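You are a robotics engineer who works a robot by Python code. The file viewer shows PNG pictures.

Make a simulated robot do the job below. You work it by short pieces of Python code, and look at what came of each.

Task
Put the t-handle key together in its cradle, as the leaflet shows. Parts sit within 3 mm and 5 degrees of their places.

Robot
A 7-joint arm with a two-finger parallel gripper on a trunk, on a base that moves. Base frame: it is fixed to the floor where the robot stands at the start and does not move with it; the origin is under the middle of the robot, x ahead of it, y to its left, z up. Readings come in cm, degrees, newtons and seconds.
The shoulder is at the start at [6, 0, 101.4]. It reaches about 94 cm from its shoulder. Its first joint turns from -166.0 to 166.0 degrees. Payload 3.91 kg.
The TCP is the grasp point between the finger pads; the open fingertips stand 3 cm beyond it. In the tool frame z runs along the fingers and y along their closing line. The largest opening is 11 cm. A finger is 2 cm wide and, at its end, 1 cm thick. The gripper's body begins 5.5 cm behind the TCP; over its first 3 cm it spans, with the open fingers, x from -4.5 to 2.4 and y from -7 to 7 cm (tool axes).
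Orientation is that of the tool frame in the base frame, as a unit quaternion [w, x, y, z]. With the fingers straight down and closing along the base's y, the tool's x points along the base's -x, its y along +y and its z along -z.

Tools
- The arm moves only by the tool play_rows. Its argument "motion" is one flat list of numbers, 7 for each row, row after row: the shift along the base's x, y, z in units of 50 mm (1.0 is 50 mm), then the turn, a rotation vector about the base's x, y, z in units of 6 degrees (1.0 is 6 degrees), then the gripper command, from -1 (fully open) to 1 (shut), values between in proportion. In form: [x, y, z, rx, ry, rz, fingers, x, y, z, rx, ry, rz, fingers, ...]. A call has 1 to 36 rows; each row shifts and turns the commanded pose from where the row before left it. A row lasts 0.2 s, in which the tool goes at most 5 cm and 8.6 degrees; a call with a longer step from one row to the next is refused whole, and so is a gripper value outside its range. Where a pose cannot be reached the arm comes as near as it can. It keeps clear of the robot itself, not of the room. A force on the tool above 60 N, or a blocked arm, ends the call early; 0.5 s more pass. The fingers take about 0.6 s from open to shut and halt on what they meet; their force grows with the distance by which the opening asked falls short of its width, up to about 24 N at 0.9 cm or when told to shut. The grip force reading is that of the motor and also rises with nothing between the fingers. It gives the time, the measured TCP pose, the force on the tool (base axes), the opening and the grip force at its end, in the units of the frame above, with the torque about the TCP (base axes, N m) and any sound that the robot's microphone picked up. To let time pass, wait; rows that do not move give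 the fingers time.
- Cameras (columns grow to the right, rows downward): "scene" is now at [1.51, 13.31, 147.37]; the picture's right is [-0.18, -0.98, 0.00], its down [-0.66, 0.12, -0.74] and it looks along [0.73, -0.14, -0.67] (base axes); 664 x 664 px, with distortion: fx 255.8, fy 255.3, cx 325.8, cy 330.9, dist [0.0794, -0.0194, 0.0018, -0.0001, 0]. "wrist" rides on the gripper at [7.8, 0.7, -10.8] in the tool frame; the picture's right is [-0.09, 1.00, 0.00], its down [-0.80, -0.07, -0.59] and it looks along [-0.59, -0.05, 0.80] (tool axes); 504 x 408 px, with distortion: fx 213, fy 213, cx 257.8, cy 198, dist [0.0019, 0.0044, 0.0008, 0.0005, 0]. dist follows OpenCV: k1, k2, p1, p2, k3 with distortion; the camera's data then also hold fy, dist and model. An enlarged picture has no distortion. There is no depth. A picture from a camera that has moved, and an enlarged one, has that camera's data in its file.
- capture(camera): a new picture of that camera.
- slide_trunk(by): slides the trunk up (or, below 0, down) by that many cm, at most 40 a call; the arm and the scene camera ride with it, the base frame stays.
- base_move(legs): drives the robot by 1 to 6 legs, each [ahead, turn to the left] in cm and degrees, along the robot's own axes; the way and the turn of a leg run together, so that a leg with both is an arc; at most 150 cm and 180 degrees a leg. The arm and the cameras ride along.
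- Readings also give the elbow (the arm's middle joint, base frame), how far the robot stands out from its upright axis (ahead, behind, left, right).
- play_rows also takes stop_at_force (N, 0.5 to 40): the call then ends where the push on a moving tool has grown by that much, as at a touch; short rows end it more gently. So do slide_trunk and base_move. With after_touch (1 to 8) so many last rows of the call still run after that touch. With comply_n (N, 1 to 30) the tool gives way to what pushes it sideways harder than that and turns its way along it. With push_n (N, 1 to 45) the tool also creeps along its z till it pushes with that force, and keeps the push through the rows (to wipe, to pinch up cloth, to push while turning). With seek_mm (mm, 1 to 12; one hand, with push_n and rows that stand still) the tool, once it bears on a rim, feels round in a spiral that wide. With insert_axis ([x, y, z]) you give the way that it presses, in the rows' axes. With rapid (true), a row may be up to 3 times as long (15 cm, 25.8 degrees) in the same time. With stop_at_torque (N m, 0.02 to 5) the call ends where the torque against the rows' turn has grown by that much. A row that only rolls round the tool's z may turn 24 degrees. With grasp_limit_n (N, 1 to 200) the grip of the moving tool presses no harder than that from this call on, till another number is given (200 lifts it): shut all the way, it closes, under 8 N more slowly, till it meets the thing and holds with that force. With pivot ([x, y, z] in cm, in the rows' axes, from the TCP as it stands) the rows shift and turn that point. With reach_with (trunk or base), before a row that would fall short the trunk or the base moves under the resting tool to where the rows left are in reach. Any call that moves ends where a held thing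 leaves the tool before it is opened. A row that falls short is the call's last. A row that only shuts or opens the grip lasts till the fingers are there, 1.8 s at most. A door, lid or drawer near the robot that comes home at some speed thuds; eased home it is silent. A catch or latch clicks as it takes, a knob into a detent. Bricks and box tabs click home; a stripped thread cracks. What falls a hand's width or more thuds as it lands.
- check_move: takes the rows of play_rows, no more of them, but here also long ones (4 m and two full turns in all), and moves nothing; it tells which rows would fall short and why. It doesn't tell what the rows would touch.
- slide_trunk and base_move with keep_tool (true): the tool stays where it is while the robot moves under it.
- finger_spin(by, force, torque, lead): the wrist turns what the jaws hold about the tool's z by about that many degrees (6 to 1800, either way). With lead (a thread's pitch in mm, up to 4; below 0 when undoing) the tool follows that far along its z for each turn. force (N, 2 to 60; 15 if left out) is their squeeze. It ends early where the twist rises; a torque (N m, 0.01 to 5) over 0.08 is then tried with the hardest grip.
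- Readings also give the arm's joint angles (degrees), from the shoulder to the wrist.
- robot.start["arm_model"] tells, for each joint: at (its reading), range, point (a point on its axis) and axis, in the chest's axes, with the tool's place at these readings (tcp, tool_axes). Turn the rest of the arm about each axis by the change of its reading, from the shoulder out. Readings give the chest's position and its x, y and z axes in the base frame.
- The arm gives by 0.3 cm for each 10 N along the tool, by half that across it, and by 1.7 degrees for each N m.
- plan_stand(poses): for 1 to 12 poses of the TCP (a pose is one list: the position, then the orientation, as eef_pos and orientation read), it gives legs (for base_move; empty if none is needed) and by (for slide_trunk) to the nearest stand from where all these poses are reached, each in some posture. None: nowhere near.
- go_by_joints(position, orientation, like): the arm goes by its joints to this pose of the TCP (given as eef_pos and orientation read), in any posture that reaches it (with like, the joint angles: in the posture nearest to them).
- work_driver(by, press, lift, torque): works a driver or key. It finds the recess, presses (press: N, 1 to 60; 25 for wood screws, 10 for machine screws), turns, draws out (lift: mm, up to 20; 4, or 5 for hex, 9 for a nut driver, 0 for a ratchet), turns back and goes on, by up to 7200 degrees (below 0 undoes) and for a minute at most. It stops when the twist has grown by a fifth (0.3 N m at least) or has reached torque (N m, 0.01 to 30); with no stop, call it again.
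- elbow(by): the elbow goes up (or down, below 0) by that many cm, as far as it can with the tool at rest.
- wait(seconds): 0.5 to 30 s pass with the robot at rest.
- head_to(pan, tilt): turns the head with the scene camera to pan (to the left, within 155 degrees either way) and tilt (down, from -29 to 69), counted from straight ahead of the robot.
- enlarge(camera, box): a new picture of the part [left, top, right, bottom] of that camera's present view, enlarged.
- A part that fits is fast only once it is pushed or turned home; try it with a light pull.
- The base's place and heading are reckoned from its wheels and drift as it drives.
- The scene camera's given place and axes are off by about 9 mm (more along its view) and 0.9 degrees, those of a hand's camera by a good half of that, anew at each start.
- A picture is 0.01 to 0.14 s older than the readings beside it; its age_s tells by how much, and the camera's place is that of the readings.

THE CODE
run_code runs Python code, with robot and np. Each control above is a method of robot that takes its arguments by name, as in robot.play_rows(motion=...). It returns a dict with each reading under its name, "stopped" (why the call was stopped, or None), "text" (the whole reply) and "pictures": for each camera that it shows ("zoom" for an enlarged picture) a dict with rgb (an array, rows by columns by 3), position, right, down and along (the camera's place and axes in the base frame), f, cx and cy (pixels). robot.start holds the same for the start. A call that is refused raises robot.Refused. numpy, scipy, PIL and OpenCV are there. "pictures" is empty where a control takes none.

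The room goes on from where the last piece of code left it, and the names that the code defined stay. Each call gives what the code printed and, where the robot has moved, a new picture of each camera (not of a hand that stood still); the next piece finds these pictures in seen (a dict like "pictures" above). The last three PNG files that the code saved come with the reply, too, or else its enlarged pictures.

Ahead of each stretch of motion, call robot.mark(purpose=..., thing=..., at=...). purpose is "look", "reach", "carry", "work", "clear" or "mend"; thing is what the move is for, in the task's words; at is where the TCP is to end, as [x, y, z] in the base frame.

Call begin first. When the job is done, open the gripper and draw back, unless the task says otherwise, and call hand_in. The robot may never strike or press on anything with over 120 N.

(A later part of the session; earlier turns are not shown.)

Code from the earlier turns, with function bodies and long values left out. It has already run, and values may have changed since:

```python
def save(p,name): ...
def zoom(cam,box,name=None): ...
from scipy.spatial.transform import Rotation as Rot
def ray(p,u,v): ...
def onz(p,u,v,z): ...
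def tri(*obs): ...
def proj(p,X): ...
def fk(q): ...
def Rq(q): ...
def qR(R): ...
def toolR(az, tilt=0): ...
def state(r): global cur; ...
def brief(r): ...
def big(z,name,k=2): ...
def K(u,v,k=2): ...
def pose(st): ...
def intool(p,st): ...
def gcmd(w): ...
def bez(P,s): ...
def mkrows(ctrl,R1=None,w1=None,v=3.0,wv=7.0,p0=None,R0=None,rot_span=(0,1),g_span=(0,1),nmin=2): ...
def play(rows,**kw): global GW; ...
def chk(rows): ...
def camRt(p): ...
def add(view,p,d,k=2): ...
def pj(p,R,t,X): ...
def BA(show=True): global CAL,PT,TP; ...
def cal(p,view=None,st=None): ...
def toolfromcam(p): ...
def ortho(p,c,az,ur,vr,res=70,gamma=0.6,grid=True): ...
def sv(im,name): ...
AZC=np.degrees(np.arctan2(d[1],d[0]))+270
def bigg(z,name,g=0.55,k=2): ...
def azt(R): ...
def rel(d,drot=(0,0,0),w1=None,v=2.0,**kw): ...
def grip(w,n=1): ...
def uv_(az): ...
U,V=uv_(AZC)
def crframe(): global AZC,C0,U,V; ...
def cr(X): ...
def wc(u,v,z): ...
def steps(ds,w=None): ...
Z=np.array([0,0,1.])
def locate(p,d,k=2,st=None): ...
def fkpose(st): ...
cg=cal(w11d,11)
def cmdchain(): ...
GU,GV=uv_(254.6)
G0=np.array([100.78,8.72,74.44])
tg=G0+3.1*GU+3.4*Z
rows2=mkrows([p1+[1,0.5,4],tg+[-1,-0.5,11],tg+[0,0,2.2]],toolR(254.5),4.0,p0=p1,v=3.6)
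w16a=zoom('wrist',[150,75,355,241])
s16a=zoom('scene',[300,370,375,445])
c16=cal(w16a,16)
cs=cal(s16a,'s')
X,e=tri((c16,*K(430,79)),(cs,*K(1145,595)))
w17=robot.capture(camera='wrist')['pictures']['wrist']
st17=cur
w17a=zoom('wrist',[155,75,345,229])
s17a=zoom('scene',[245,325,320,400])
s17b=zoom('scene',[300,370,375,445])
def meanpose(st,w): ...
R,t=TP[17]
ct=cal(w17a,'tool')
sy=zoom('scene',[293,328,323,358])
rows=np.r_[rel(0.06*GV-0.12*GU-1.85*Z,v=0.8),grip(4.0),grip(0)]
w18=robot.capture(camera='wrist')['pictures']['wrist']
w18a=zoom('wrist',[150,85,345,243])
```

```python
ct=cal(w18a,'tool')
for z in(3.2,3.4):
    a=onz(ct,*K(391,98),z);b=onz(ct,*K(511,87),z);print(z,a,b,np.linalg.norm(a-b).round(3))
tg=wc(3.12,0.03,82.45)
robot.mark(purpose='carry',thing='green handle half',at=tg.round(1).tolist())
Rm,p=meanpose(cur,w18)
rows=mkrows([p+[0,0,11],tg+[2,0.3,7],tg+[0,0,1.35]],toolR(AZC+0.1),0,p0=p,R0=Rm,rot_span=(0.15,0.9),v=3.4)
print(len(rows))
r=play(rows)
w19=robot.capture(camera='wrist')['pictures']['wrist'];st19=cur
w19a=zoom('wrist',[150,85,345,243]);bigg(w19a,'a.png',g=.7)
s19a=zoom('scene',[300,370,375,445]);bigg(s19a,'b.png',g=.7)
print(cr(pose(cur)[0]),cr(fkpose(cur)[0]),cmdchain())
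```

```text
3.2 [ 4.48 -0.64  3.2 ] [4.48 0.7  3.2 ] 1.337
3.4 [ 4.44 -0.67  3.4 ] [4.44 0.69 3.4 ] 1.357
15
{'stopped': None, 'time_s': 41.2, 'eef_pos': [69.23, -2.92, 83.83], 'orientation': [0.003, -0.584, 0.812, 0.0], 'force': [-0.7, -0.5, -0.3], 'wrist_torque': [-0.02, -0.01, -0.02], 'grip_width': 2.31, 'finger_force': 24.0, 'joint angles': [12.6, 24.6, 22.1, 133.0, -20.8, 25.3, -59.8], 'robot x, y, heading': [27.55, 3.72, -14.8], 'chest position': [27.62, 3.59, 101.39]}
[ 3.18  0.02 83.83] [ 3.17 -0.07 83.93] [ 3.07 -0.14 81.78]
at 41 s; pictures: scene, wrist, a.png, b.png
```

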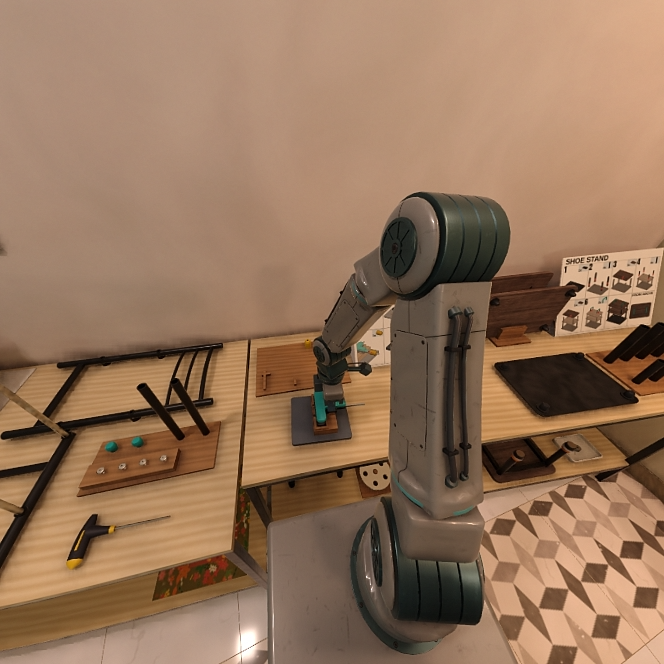

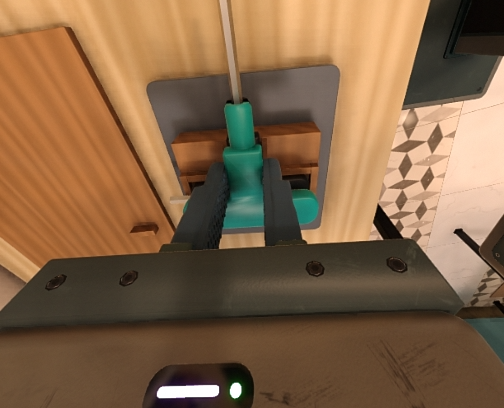

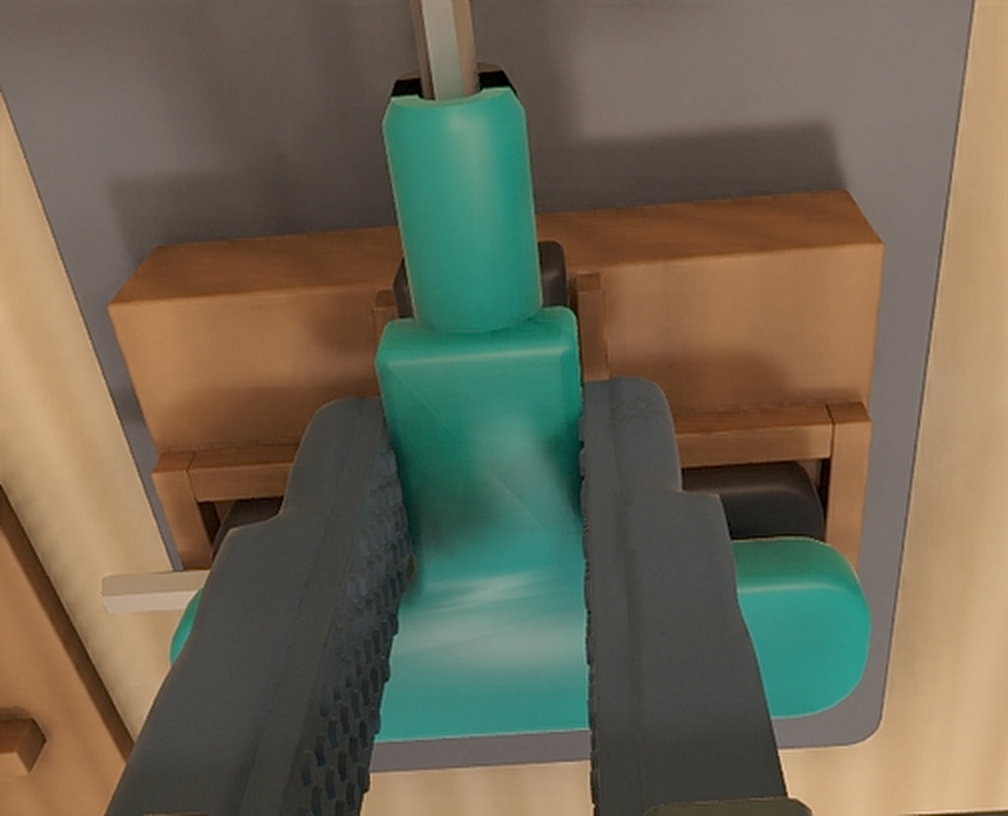

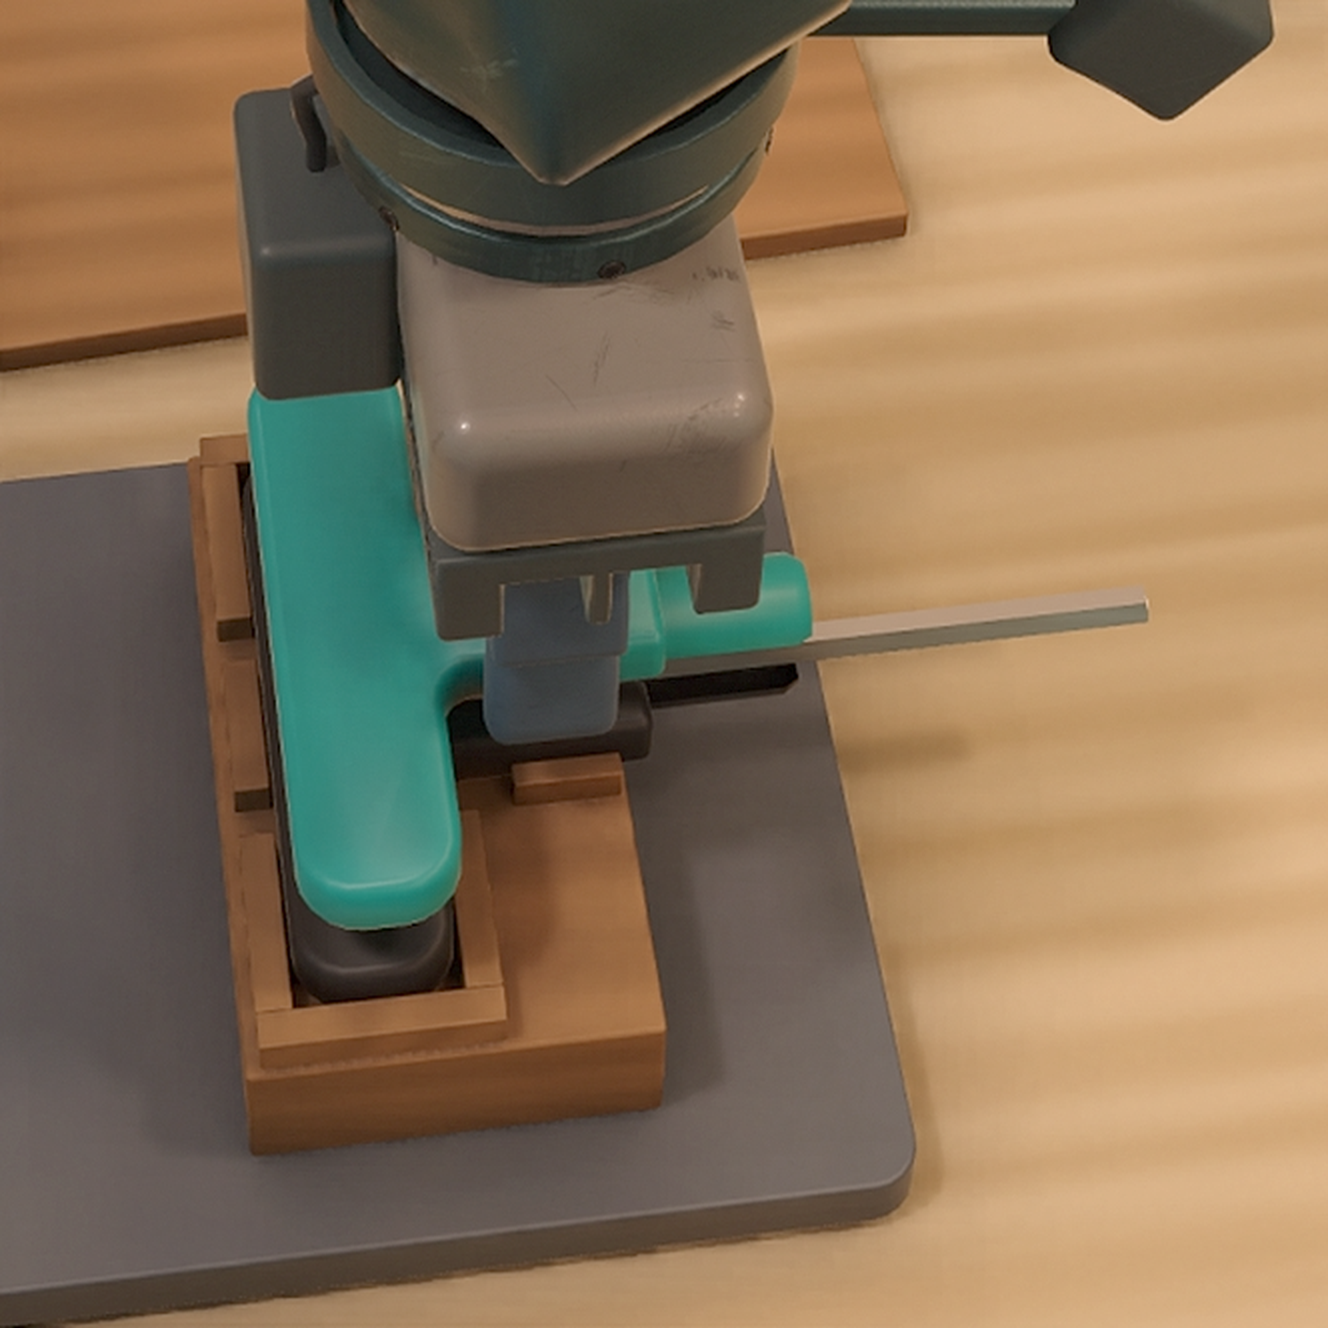

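```python
TP[19]=locate(w19a,{'blkNR':(884,242),'blkFR':(108,303),'blkNRb':(847,190),'wNR':(872,420),'wFR':(151,472),'iNR':(829,456),'iFR':(195,501),'s1':(603,288),'s2':(372,308)})
c=cal(w19a,19);cs=cal(s19a,'s')
X,e=tri((c,*K(511,87)),(cs,*K(812,631)));print('green nk4',cr(X),e);zg=X[2]
print('green',cr(onz(c,*K(391,98),zg)),cr(onz(c,*K(511,87),zg)),'black',cr(onz(c,*K(396,81),79.09)),cr(onz(c,*K(504,70),79.09)))
print('back edge',cr(onz(c,*K(376,741),zg+1.2)),cr(onz(c,*K(590,727),zg+1.2)),cr(onz(c,*K(780,717),zg+1.2)))
sv(ortho(cs,wc(0,0,zg+1.25),AZC,(-3,9),(-6.5,6.5),res=60),'a.png')
sv(ortho(c,wc(0,0,zg+1.25),AZC,(-3,9),(-6.5,6.5),res=60),'b.png')
```

```text
tool [ 3.12 -0.1  83.81] [251.49  -0.26  -0.11] reading [ 3.18  0.02 83.83] maxres 1.8
green nk4 [ 7.61 -0.78 80.76] [0.018569309699376313, 0.018569309699354636]
green [ 7.62  0.52 80.76] [ 7.62 -0.79 80.76] black [ 7.45  0.7  79.09] [ 7.46 -0.63 79.09]
back edge [-0.89  2.08 81.96] [-0.86 -1.08 81.96] [-0.87 -3.82 81.96]
at 41 s; pictures: a.png, b.png
```

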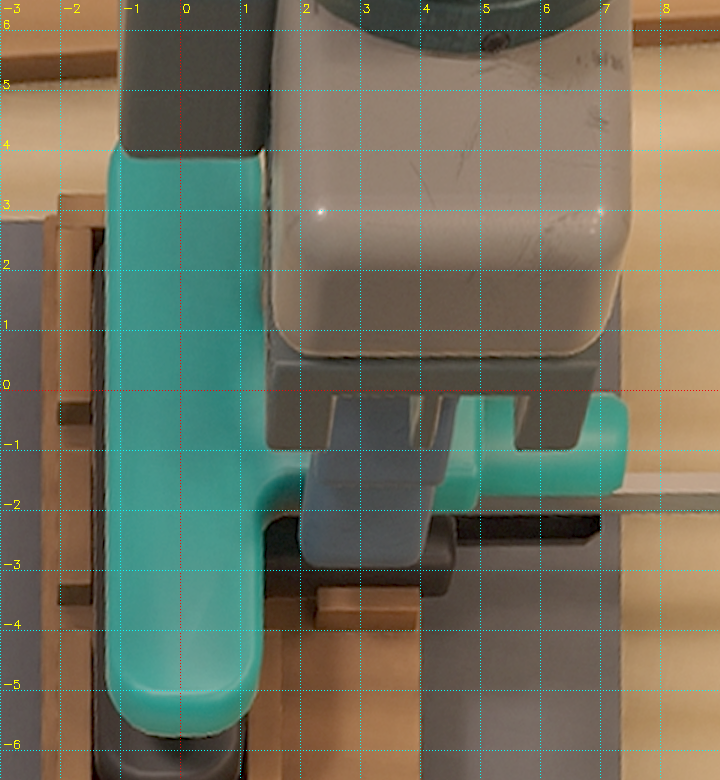

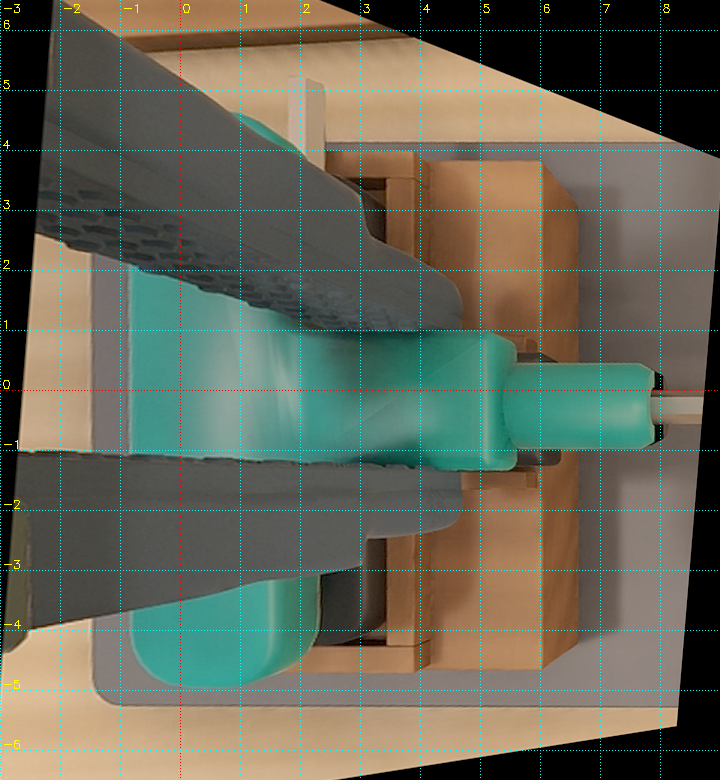

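```python
rows=steps([-0.07*U+0.125*V-0.2*Z,-0.3*Z,-0.25*Z,-0.2*Z,-0.18*Z,-0.15*Z,-0.12*Z,-0.1*Z,-0.1*Z,-0.1*Z,-0.08*Z,0*Z])
rows[0,3:6]=-V*0.3/6
r=play(rows,stop_at_force=6);print(r['text'][-250:])
w20=robot.capture(camera='wrist')['pictures']['wrist'];st20=cur
w20a=zoom('wrist',[150,85,345,243]);bigg(w20a,'a.png',g=.7)
s20a=zoom('scene',[300,370,375,445]);bigg(s20a,'b.png',g=.7)
print(cr(pose(cur)[0]),cr(fkpose(cur)[0]),cmdchain())
```

```text
{'stopped': "stopped in row 11: the force on the tool changed by as much as was asked; the commanded pose now lies on the row's line, as far along as the tool got", 'time_s': 44.0, 'eef_pos': [69.43, -2.63, 82.38], 'orientation': [0.0, -0.584, 0.812, -0.001], 'force': [-0.3, -0.1, 0.9], 'wrist_torque': [0.02, -0.04, 0.03], 'grip_width': 2.31, 'finger_force': 23.8, 'joint angles': [10.1, 26.9, 19.8, 132.8, -23.0, 23.4, -57.4], 'robot x, y, heading': [27.55, 3.72, -14.8], 'chest position': [27.61, 3.59, 101.38]}
9664, -0.257, 0.0], [0.257, 0.9664, 0.0], [0.0, 0.0, 1.0]]
head pan, tilt: [-10.5, 42.0]
heard: snap
stopped in row 11: the force on the tool changed by as much as was asked; the commanded pose now lies on the row's line, as far along as the tool got
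[ 2.84  0.12 82.38] [ 3.02  0.03 82.4 ] [ 3.   -0.01 80.  ]
at 44 s; pictures: scene, wrist, a.png, b.png
```

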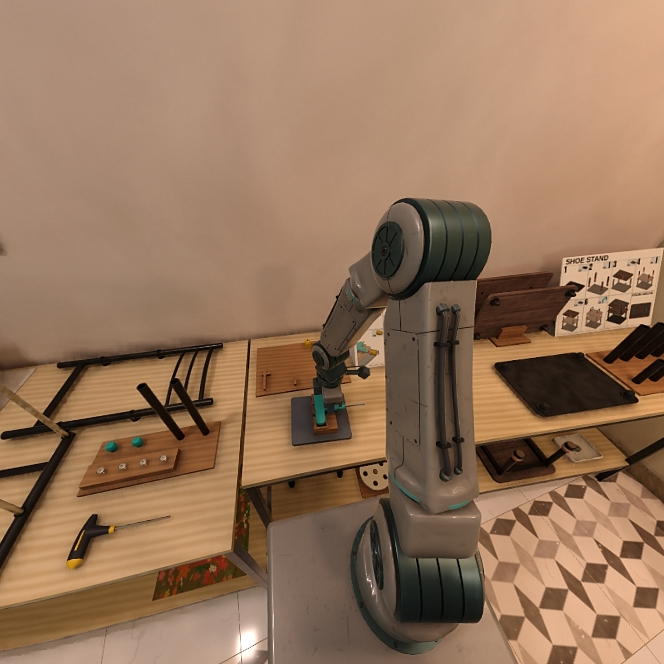

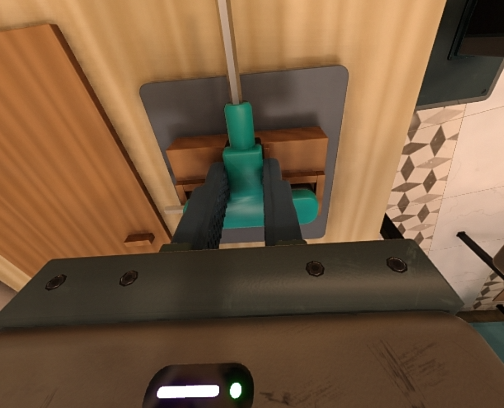

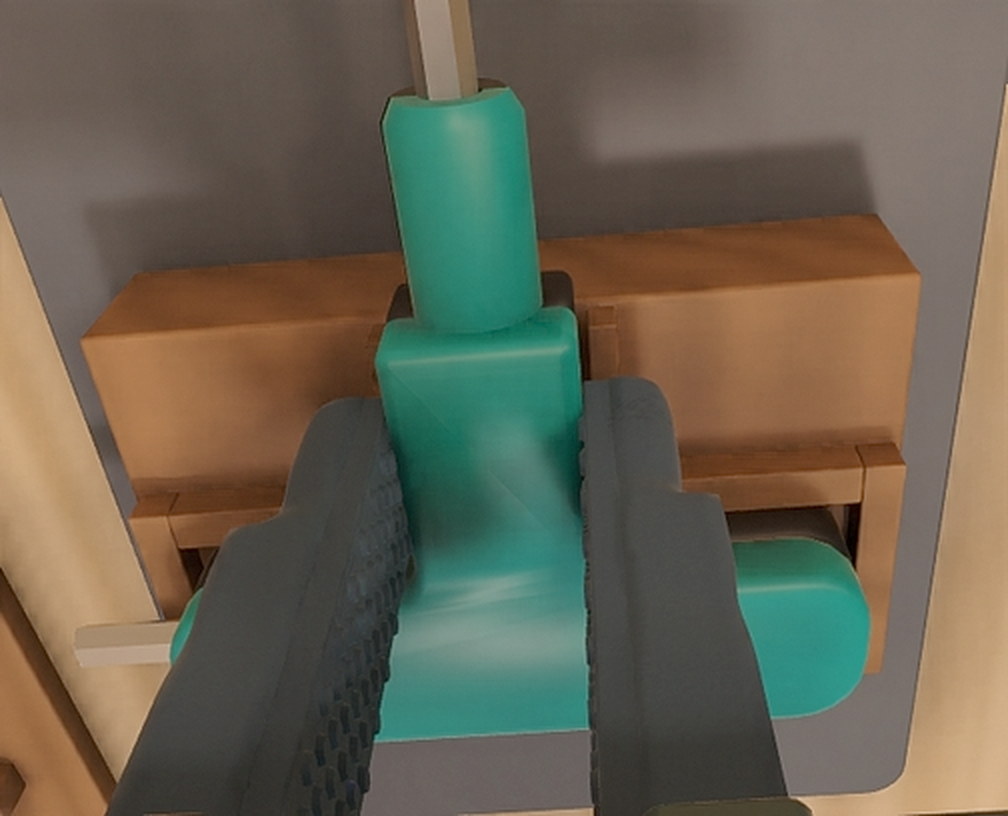

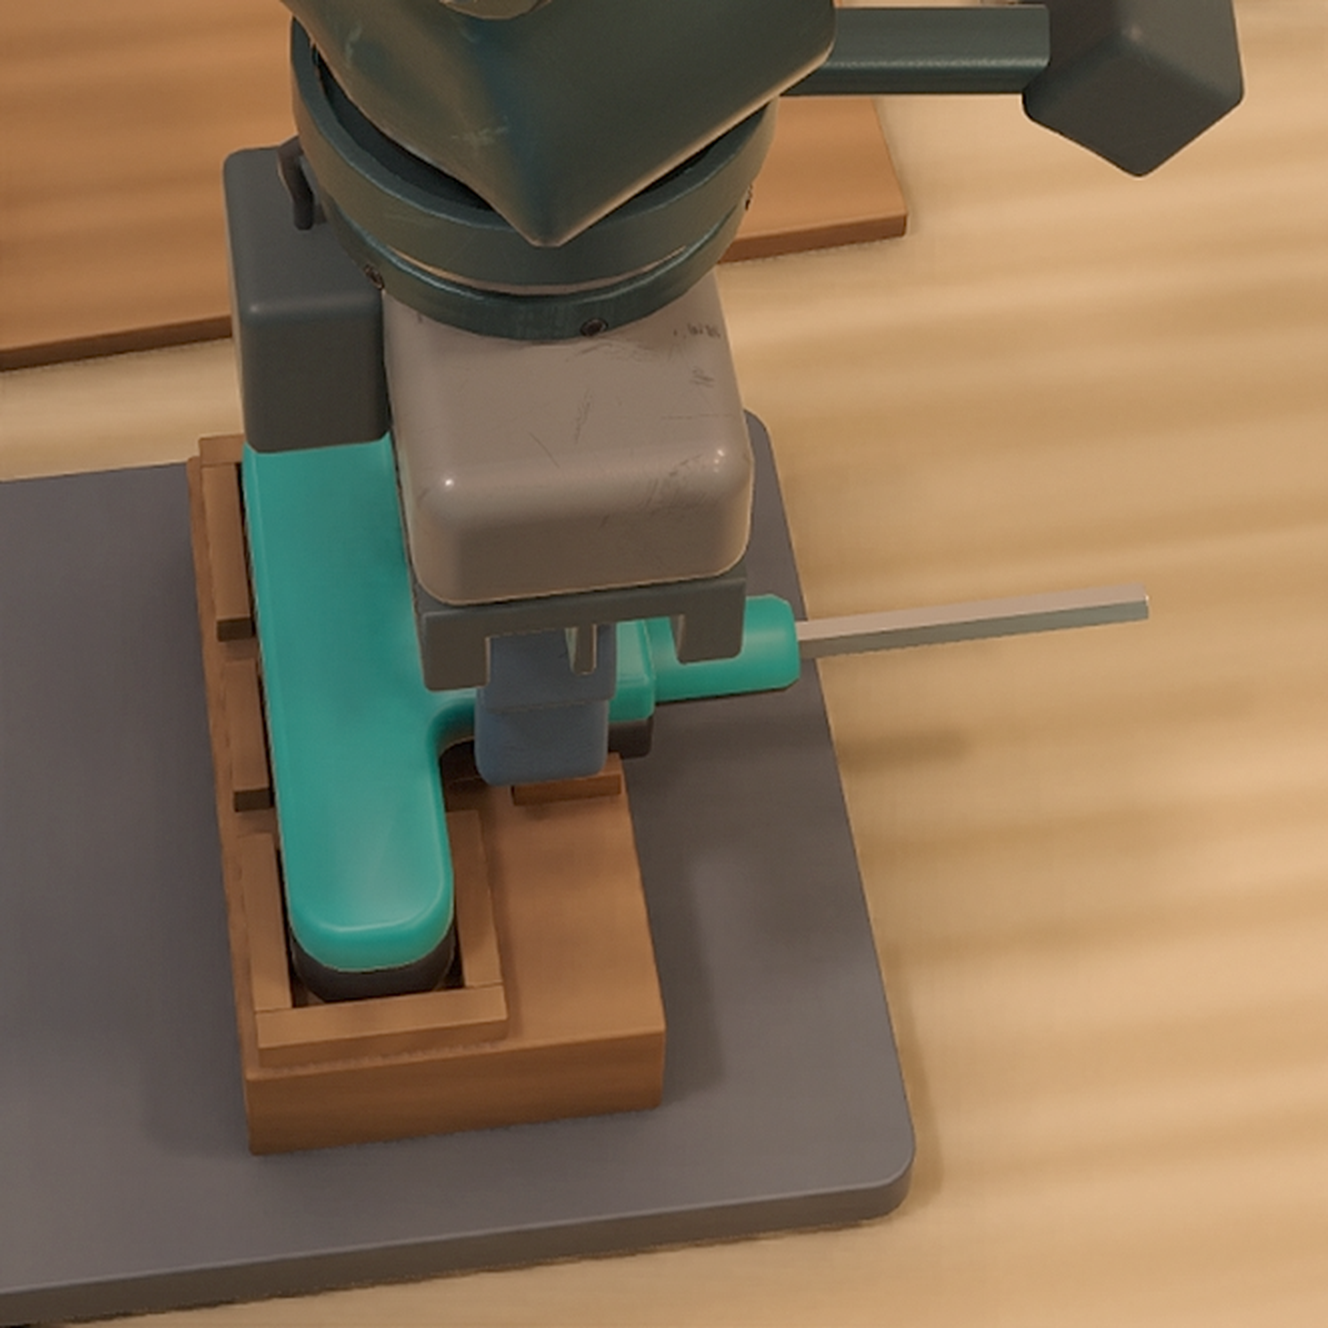

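```python
TP[20]=locate(w20a,{'blkNR':(921,272),'blkFR':(80,340),'blkNRb':(876,213),'wNR':(907,463),'wFR':(129,520),'iNR':(860,502),'iFR':(179,549)})
def heard(r): print([l for l in r['text'].split('\n') if 'heard' in l or 'mean' in l])
robot.mark(purpose='work',thing='green handle half',at=wc(3.0,0.03,82.25).round(1).tolist())
r=play(steps([-0.15*Z,-0.15*Z,-0.12*Z,-0.1*Z,-0.08*Z,0*Z,0*Z]),stop_at_force=14);heard(r)
print(cr(fkpose(cur)[0]))
up=0.28 if r['stopped'] else 0.28+0.03*max(0,r['force'][2])
r=play(steps([up/2*Z,up/2*Z,0*Z,0*Z]));heard(r)
w21=robot.capture(camera='wrist')['pictures']['wrist'];st21=cur
w21a=zoom('wrist',[150,85,345,243]);bigg(w21a,'a.png',g=.7)
s21a=zoom('scene',[300,370,375,445]);bigg(s21a,'b.png',g=.7)
print(cr(pose(cur)[0]),cr(fkpose(cur)[0]))
```

```text
tool [ 3.01  0.05 82.33] [251.36   0.09  -0.02] reading [ 2.84  0.12 82.38] maxres 1.3
{'stopped': "stopped in row 6: the force on the tool changed by as much as was asked; the commanded pose now lies on the row's line, as far along as the tool got", 'time_s': 45.7, 'eef_pos': [69.42, -2.65, 82.37], 'orientation': [0.0, -0.584, 0.812, 0.0], 'force': [-0.5, 0.6, 0.0], 'wrist_torque': [0.0, 0.03, 0.02], 'grip_width': 2.31, 'finger_force': 24.2, 'joint angles': [10.3, 26.9, 19.9, 132.9, -23.0, 23.3, -57.5], 'robot x, y, heading': [27.55, 3.72, -14.8], 'chest position': [27.61, 3.59, 101.37]}
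[]
[ 3.07 -0.01 82.37]
{'stopped': None, 'time_s': 46.5, 'eef_pos': [69.33, -2.9, 82.61], 'orientation': [0.001, -0.582, 0.813, -0.001], 'force': [1.0, 0.4, -2.1], 'wrist_torque': [0.04, -0.01, -0.05], 'grip_width': 2.31, 'finger_force': 24.2, 'joint angles': [10.8, 26.6, 20.2, 132.9, -22.6, 23.4, -57.9], 'robot x, y, heading': [27.55, 3.72, -14.8], 'chest position': [27.63, 3.6, 101.38]}
['mean force: [0.43, 2.04, -1.74]']
[ 3.13  0.11 82.61] [ 3.13  0.07 82.58]
at 47 s; pictures: scene, wrist, a.png, b.png
```

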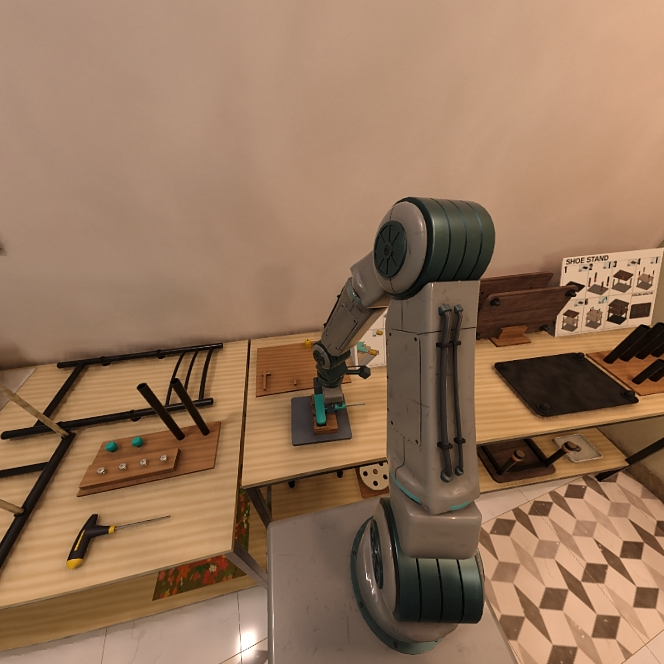

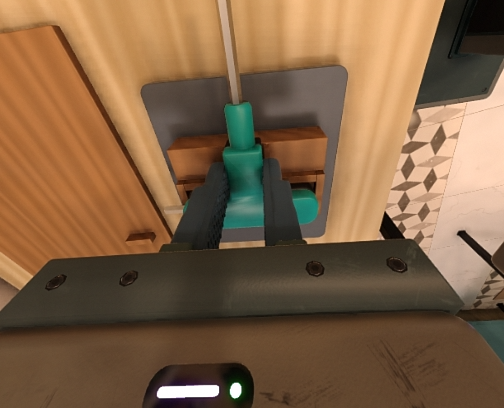

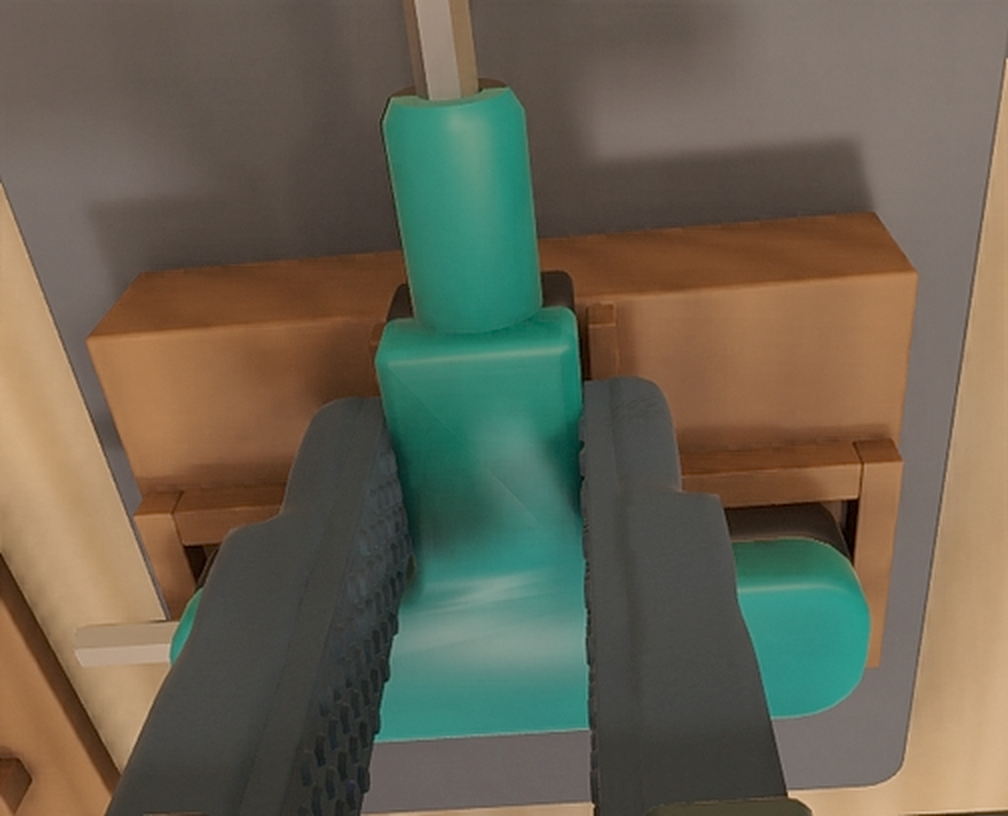

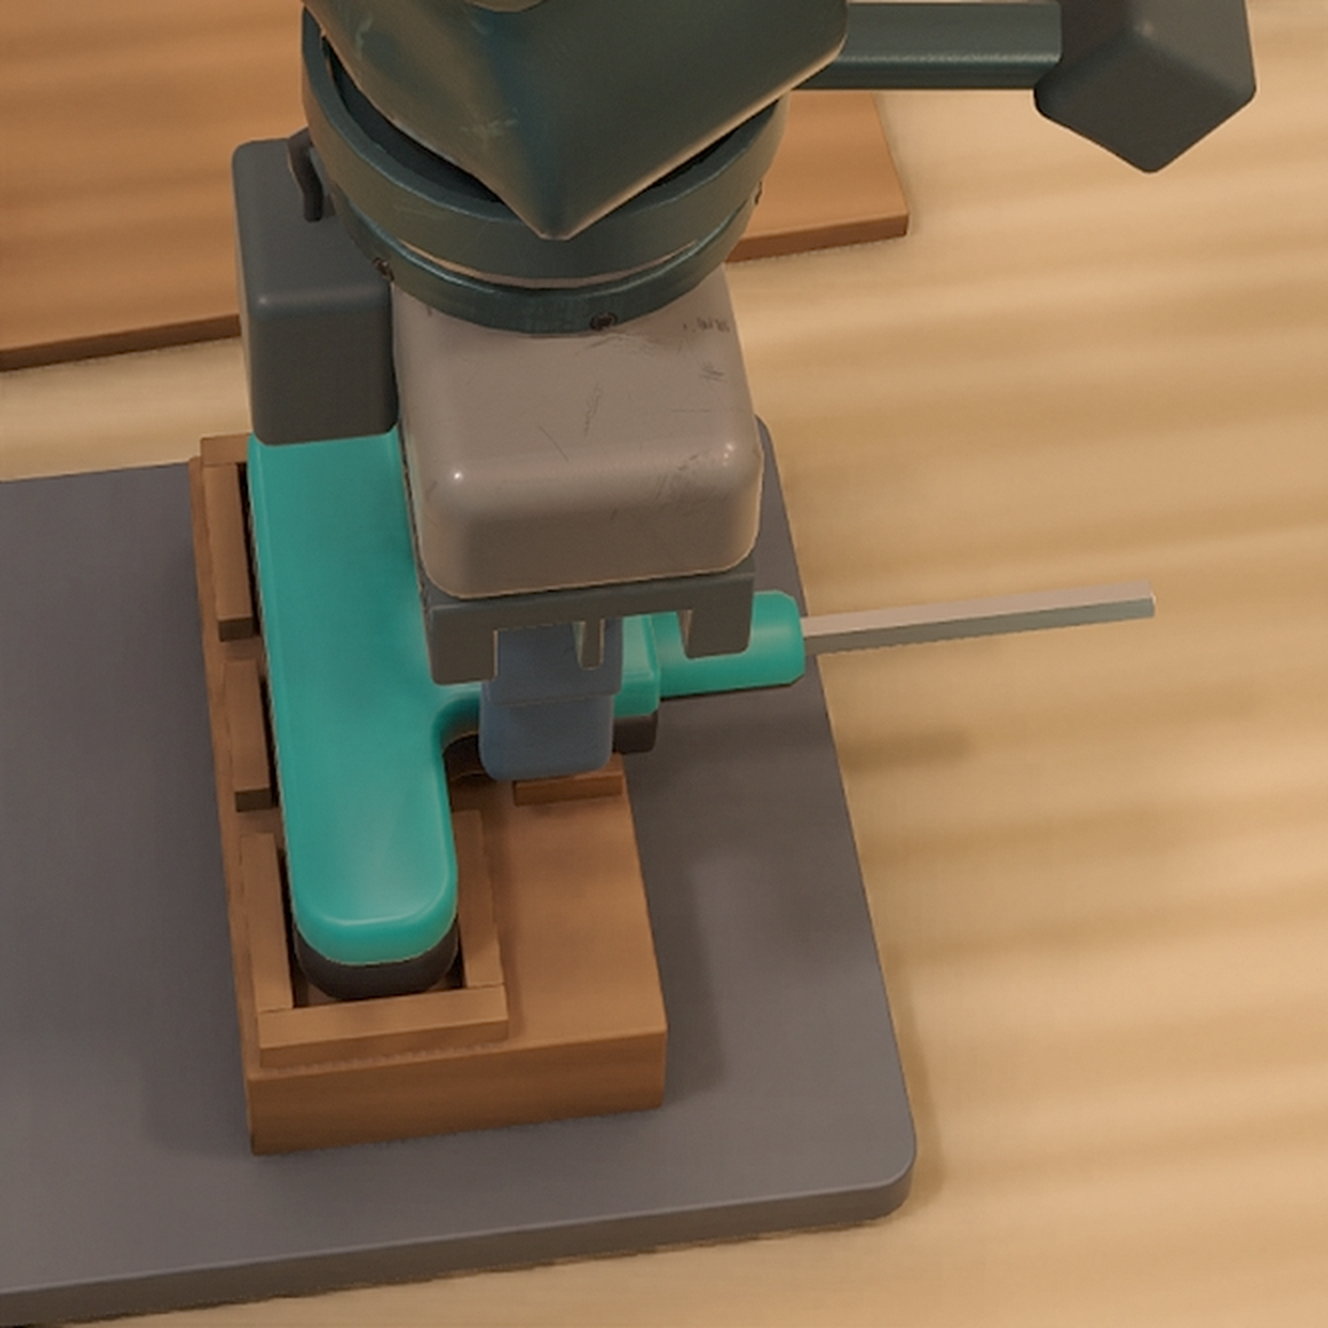

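```python
r=play(steps([-0.07*U-0.03*V-0.08*Z,-0.12*Z,-0.1*Z,0*Z]),stop_at_force=4);heard(r)
p=fkpose(cur)[0];print(cr(p))
assert p[2]<82.47
robot.mark(purpose='clear',thing='green handle half',at=(p+3*Z).round(1).tolist())
GW=3.4
r=play(np.r_[grip(3.4),rel(3*Z,v=1.5)]);heard(r)
w22=robot.capture(camera='wrist')['pictures']['wrist'];st22=cur
w22a=zoom('wrist',[150,65,345,223]);bigg(w22a,'a.png',g=.7)
s22a=zoom('scene',[300,370,375,445]);bigg(s22a,'b.png',g=.7)
cy=cal(sy,'s');print('ytop',PT['ytop'],onz(cy,323.5,287.5,PT['ytop'][2]))
for z in (74.44,74.6): print('base front',onz(cy,331,422,z),'dia',np.linalg.norm(onz(cy,280,388,z)-onz(cy,381,383,z)))
print('hole',np.linalg.norm(onz(cy,306.5,288,77.9)-onz(cy,341,287,77.9)),'tip',np.linalg.norm(onz(cy,289,288,77.9)-onz(cy,359,287,77.9)))
Y0=np.array([*PT['ytop'][:2],76.25]);RY=toolR(275,45);tgY=Y0-2.15*RY[:,2];pre=tgY-1.5*RY[:,2]+2.6*Z;print(tgY,pre)
p=pose(cur)[0]
rowsA=mkrows([p+[2,0,3],pre+[-2,2,7],pre],RY,4.4,v=3.4,rot_span=(0.08,0.95))
RI=toolR(AZC,-45);tI=wc(13.5+1.7+3,0.04,79.12)-2.15*RI[:,2]
rowsB=mkrows([tgY],RY,p0=pre,R0=RY,v=5)
print(len(rowsA),len(rowsB));chk(np.r_[rowsA,rowsB])
rowsC=mkrows([tgY+[-2,2,14],tI+[5,3,14],tI],RI,p0=tgY,R0=RY,v=8,wv=14)
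print(len(rowsC));chk(np.r_[rowsA,rowsB,rowsC,steps([-4*U]*3)])
```

```text
{'stopped': "stopped in row 4: the force on the tool changed by as much as was asked; the commanded pose now lies on the row's line, as far along as the tool got", 'time_s': 47.8, 'eef_pos': [69.38, -2.64, 82.47], 'orientation': [0.0, -0.584, 0.812, -0.001], 'force': [-0.1, 0.2, 0.8], 'wrist_torque': [-0.02, -0.01, -0.05], 'grip_width': 2.31, 'finger_force': 24.1, 'joint angles': [10.2, 26.9, 19.9, 132.8, -23.0, 23.2, -57.4], 'robot x, y, heading': [27.55, 3.72, -14.8], 'chest position': [27.61, 3.6, 101.38]}
[]
[ 2.97  0.09 82.41]
{'stopped': None, 'time_s': 49.0, 'eef_pos': [69.33, -2.79, 85.42], 'orientation': [0.001, -0.584, 0.812, -0.002], 'force': [0.5, -1.1, 0.0], 'wrist_torque': [-0.01, 0.03, -0.01], 'grip_width': 3.41, 'finger_force': 0.1, 'joint angles': [13.7, 22.6, 23.6, 132.4, -19.3, 27.9, -60.8], 'robot x, y, heading': [27.55, 3.72, -14.8], 'chest position': [27.6, 3.6, 101.38]}
[]
ytop [99.56 -8.3  77.87] [99.56 -8.32 77.87]
base front [98.6  -7.95 74.44] dia 2.413832540431113
base front [98.45 -7.9  74.6 ] dia 2.408436731005555
hole 0.804081235193093 tip 1.6320499110353528
[99.43 -6.79 77.77] [99.34 -5.73 81.43]
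13 2
every row is in reach
9
every row is in reach
at 49 s; pictures: scene, wrist, a.png, b.png
```

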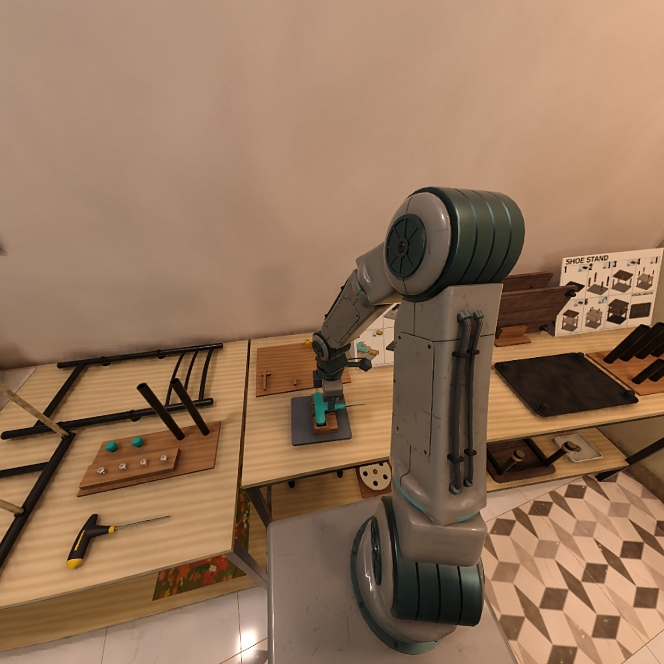

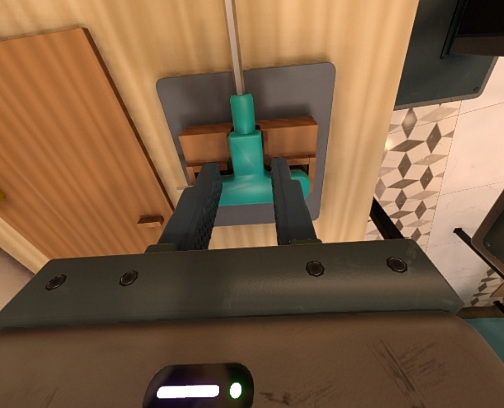

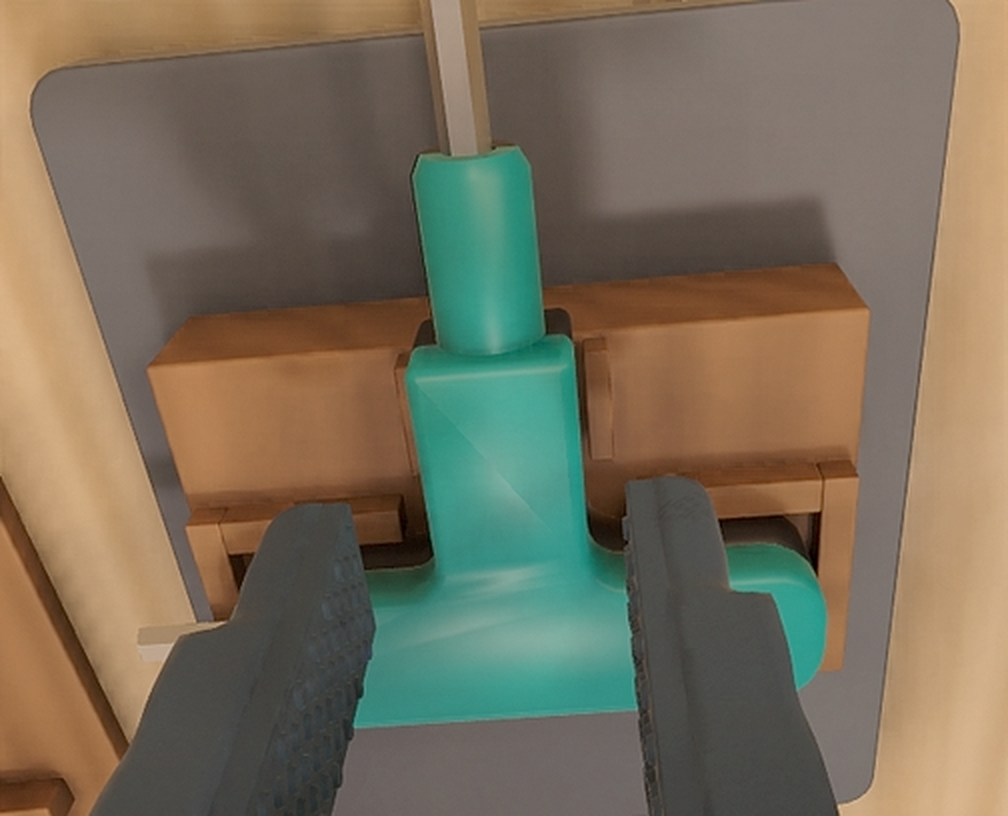

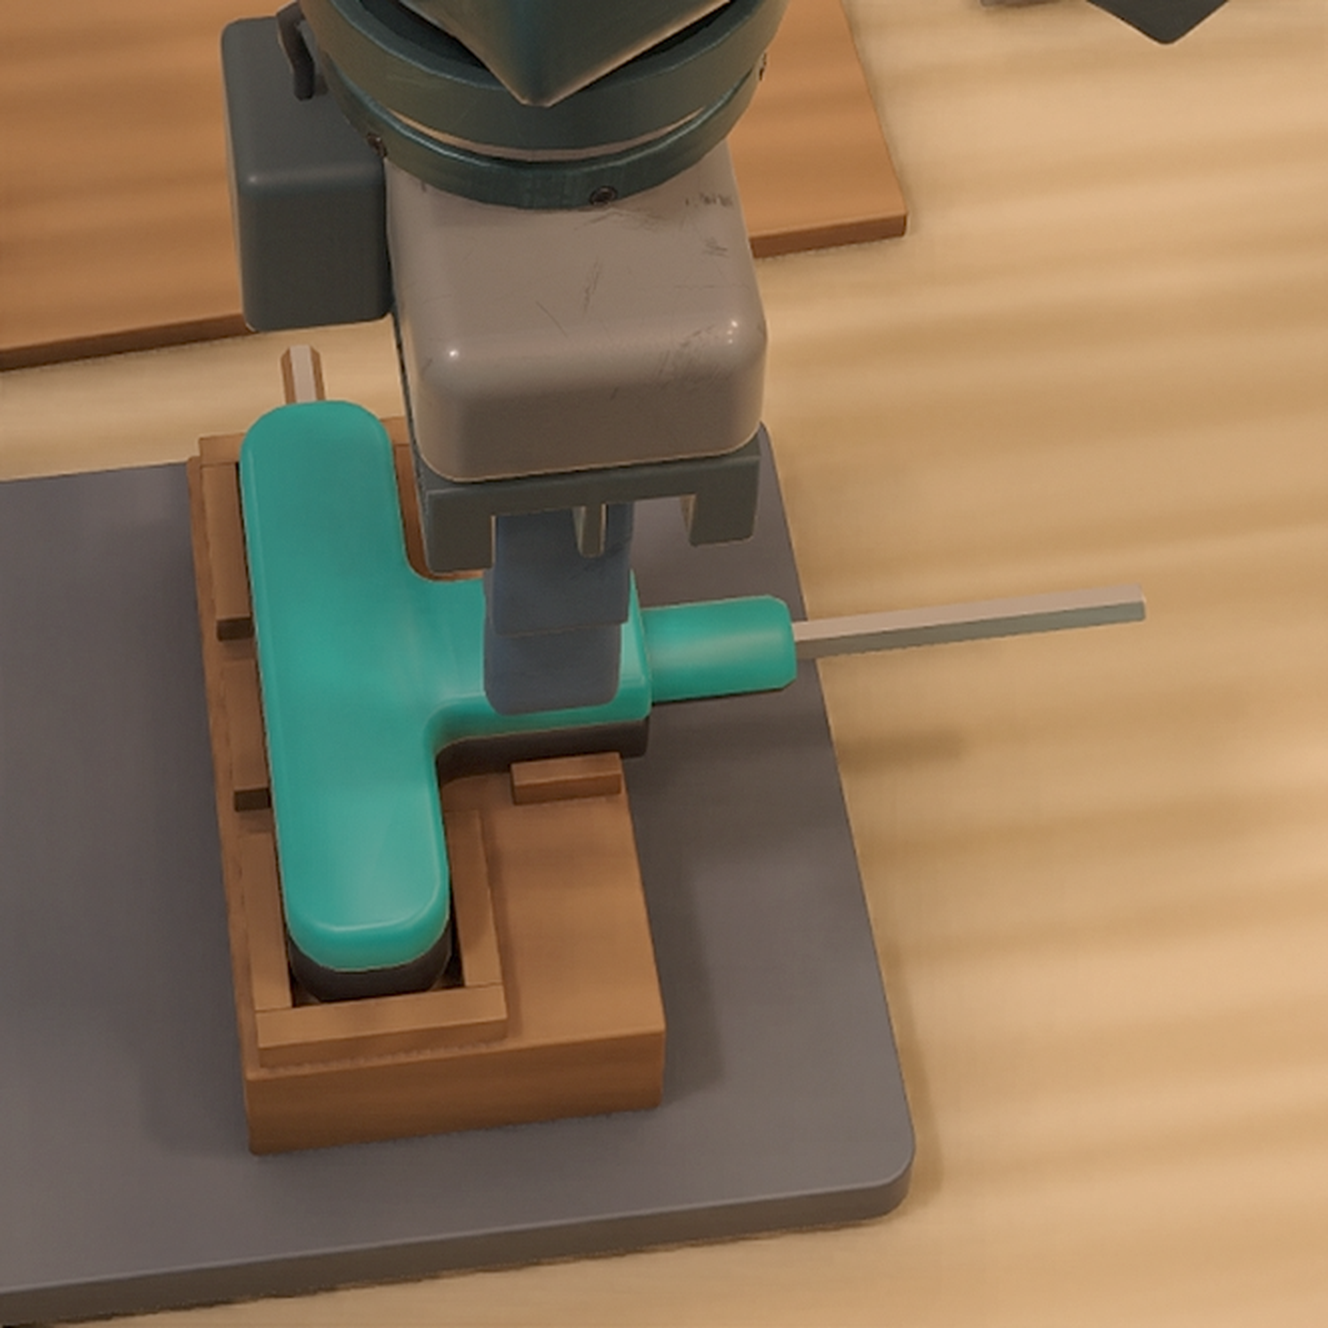

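```python
w22b=zoom('wrist',[170,0,305,109]);bigg(w22b,'c.png',g=.7)
TP[22]=locate(w22a,{'blkNR':(870,309),'blkFR':(146,369),'blkNRb':(837,263),'wNR':(859,475),'wFR':(185,526),'iNR':(820,510),'iFR':(227,556),'s1':(608,350),'s1b':(612,457),'g2':(403,541)})
robot.mark(purpose='reach',thing='yellow collar',at=tgY.round(1).tolist())
r=play(rowsA)
w23=robot.capture(camera='wrist')['pictures']['wrist'];st23=cur
w23a=zoom('wrist',[185,140,315,245]);bigg(w23a,'a.png',g=.8)
s23a=zoom('scene',[255,305,330,380]);bigg(s23a,'b.png',g=.8,k=1)
s23b=zoom('scene',[300,370,375,445])
TP[23]=meanpose(cur,w23);print(TP[23][1],azt(TP[23][0]))
```

```text
tool [ 3.05  0.01 85.34] [251.36   0.04  -0.17] reading [ 3.03  0.07 85.42] maxres 1.3
{'stopped': None, 'time_s': 52.1, 'eef_pos': [99.24, -5.66, 81.49], 'orientation': [0.26, 0.681, -0.625, 0.279], 'force': [-0.1, 0.1, -0.2], 'wrist_torque': [0.01, 0.02, -0.01], 'grip_width': 4.41, 'finger_force': 0.0, 'joint angles': [-18.7, 63.1, 4.1, 66.3, -55.1, 66.0, -58.2], 'robot x, y, heading': [27.55, 3.72, -14.8], 'chest position': [27.62, 3.6, 101.39]}
[99.27 -5.64 81.47] [275.05  44.9    0.35]
at 52 s; pictures: scene, wrist, c.png, a.png, b.png
```

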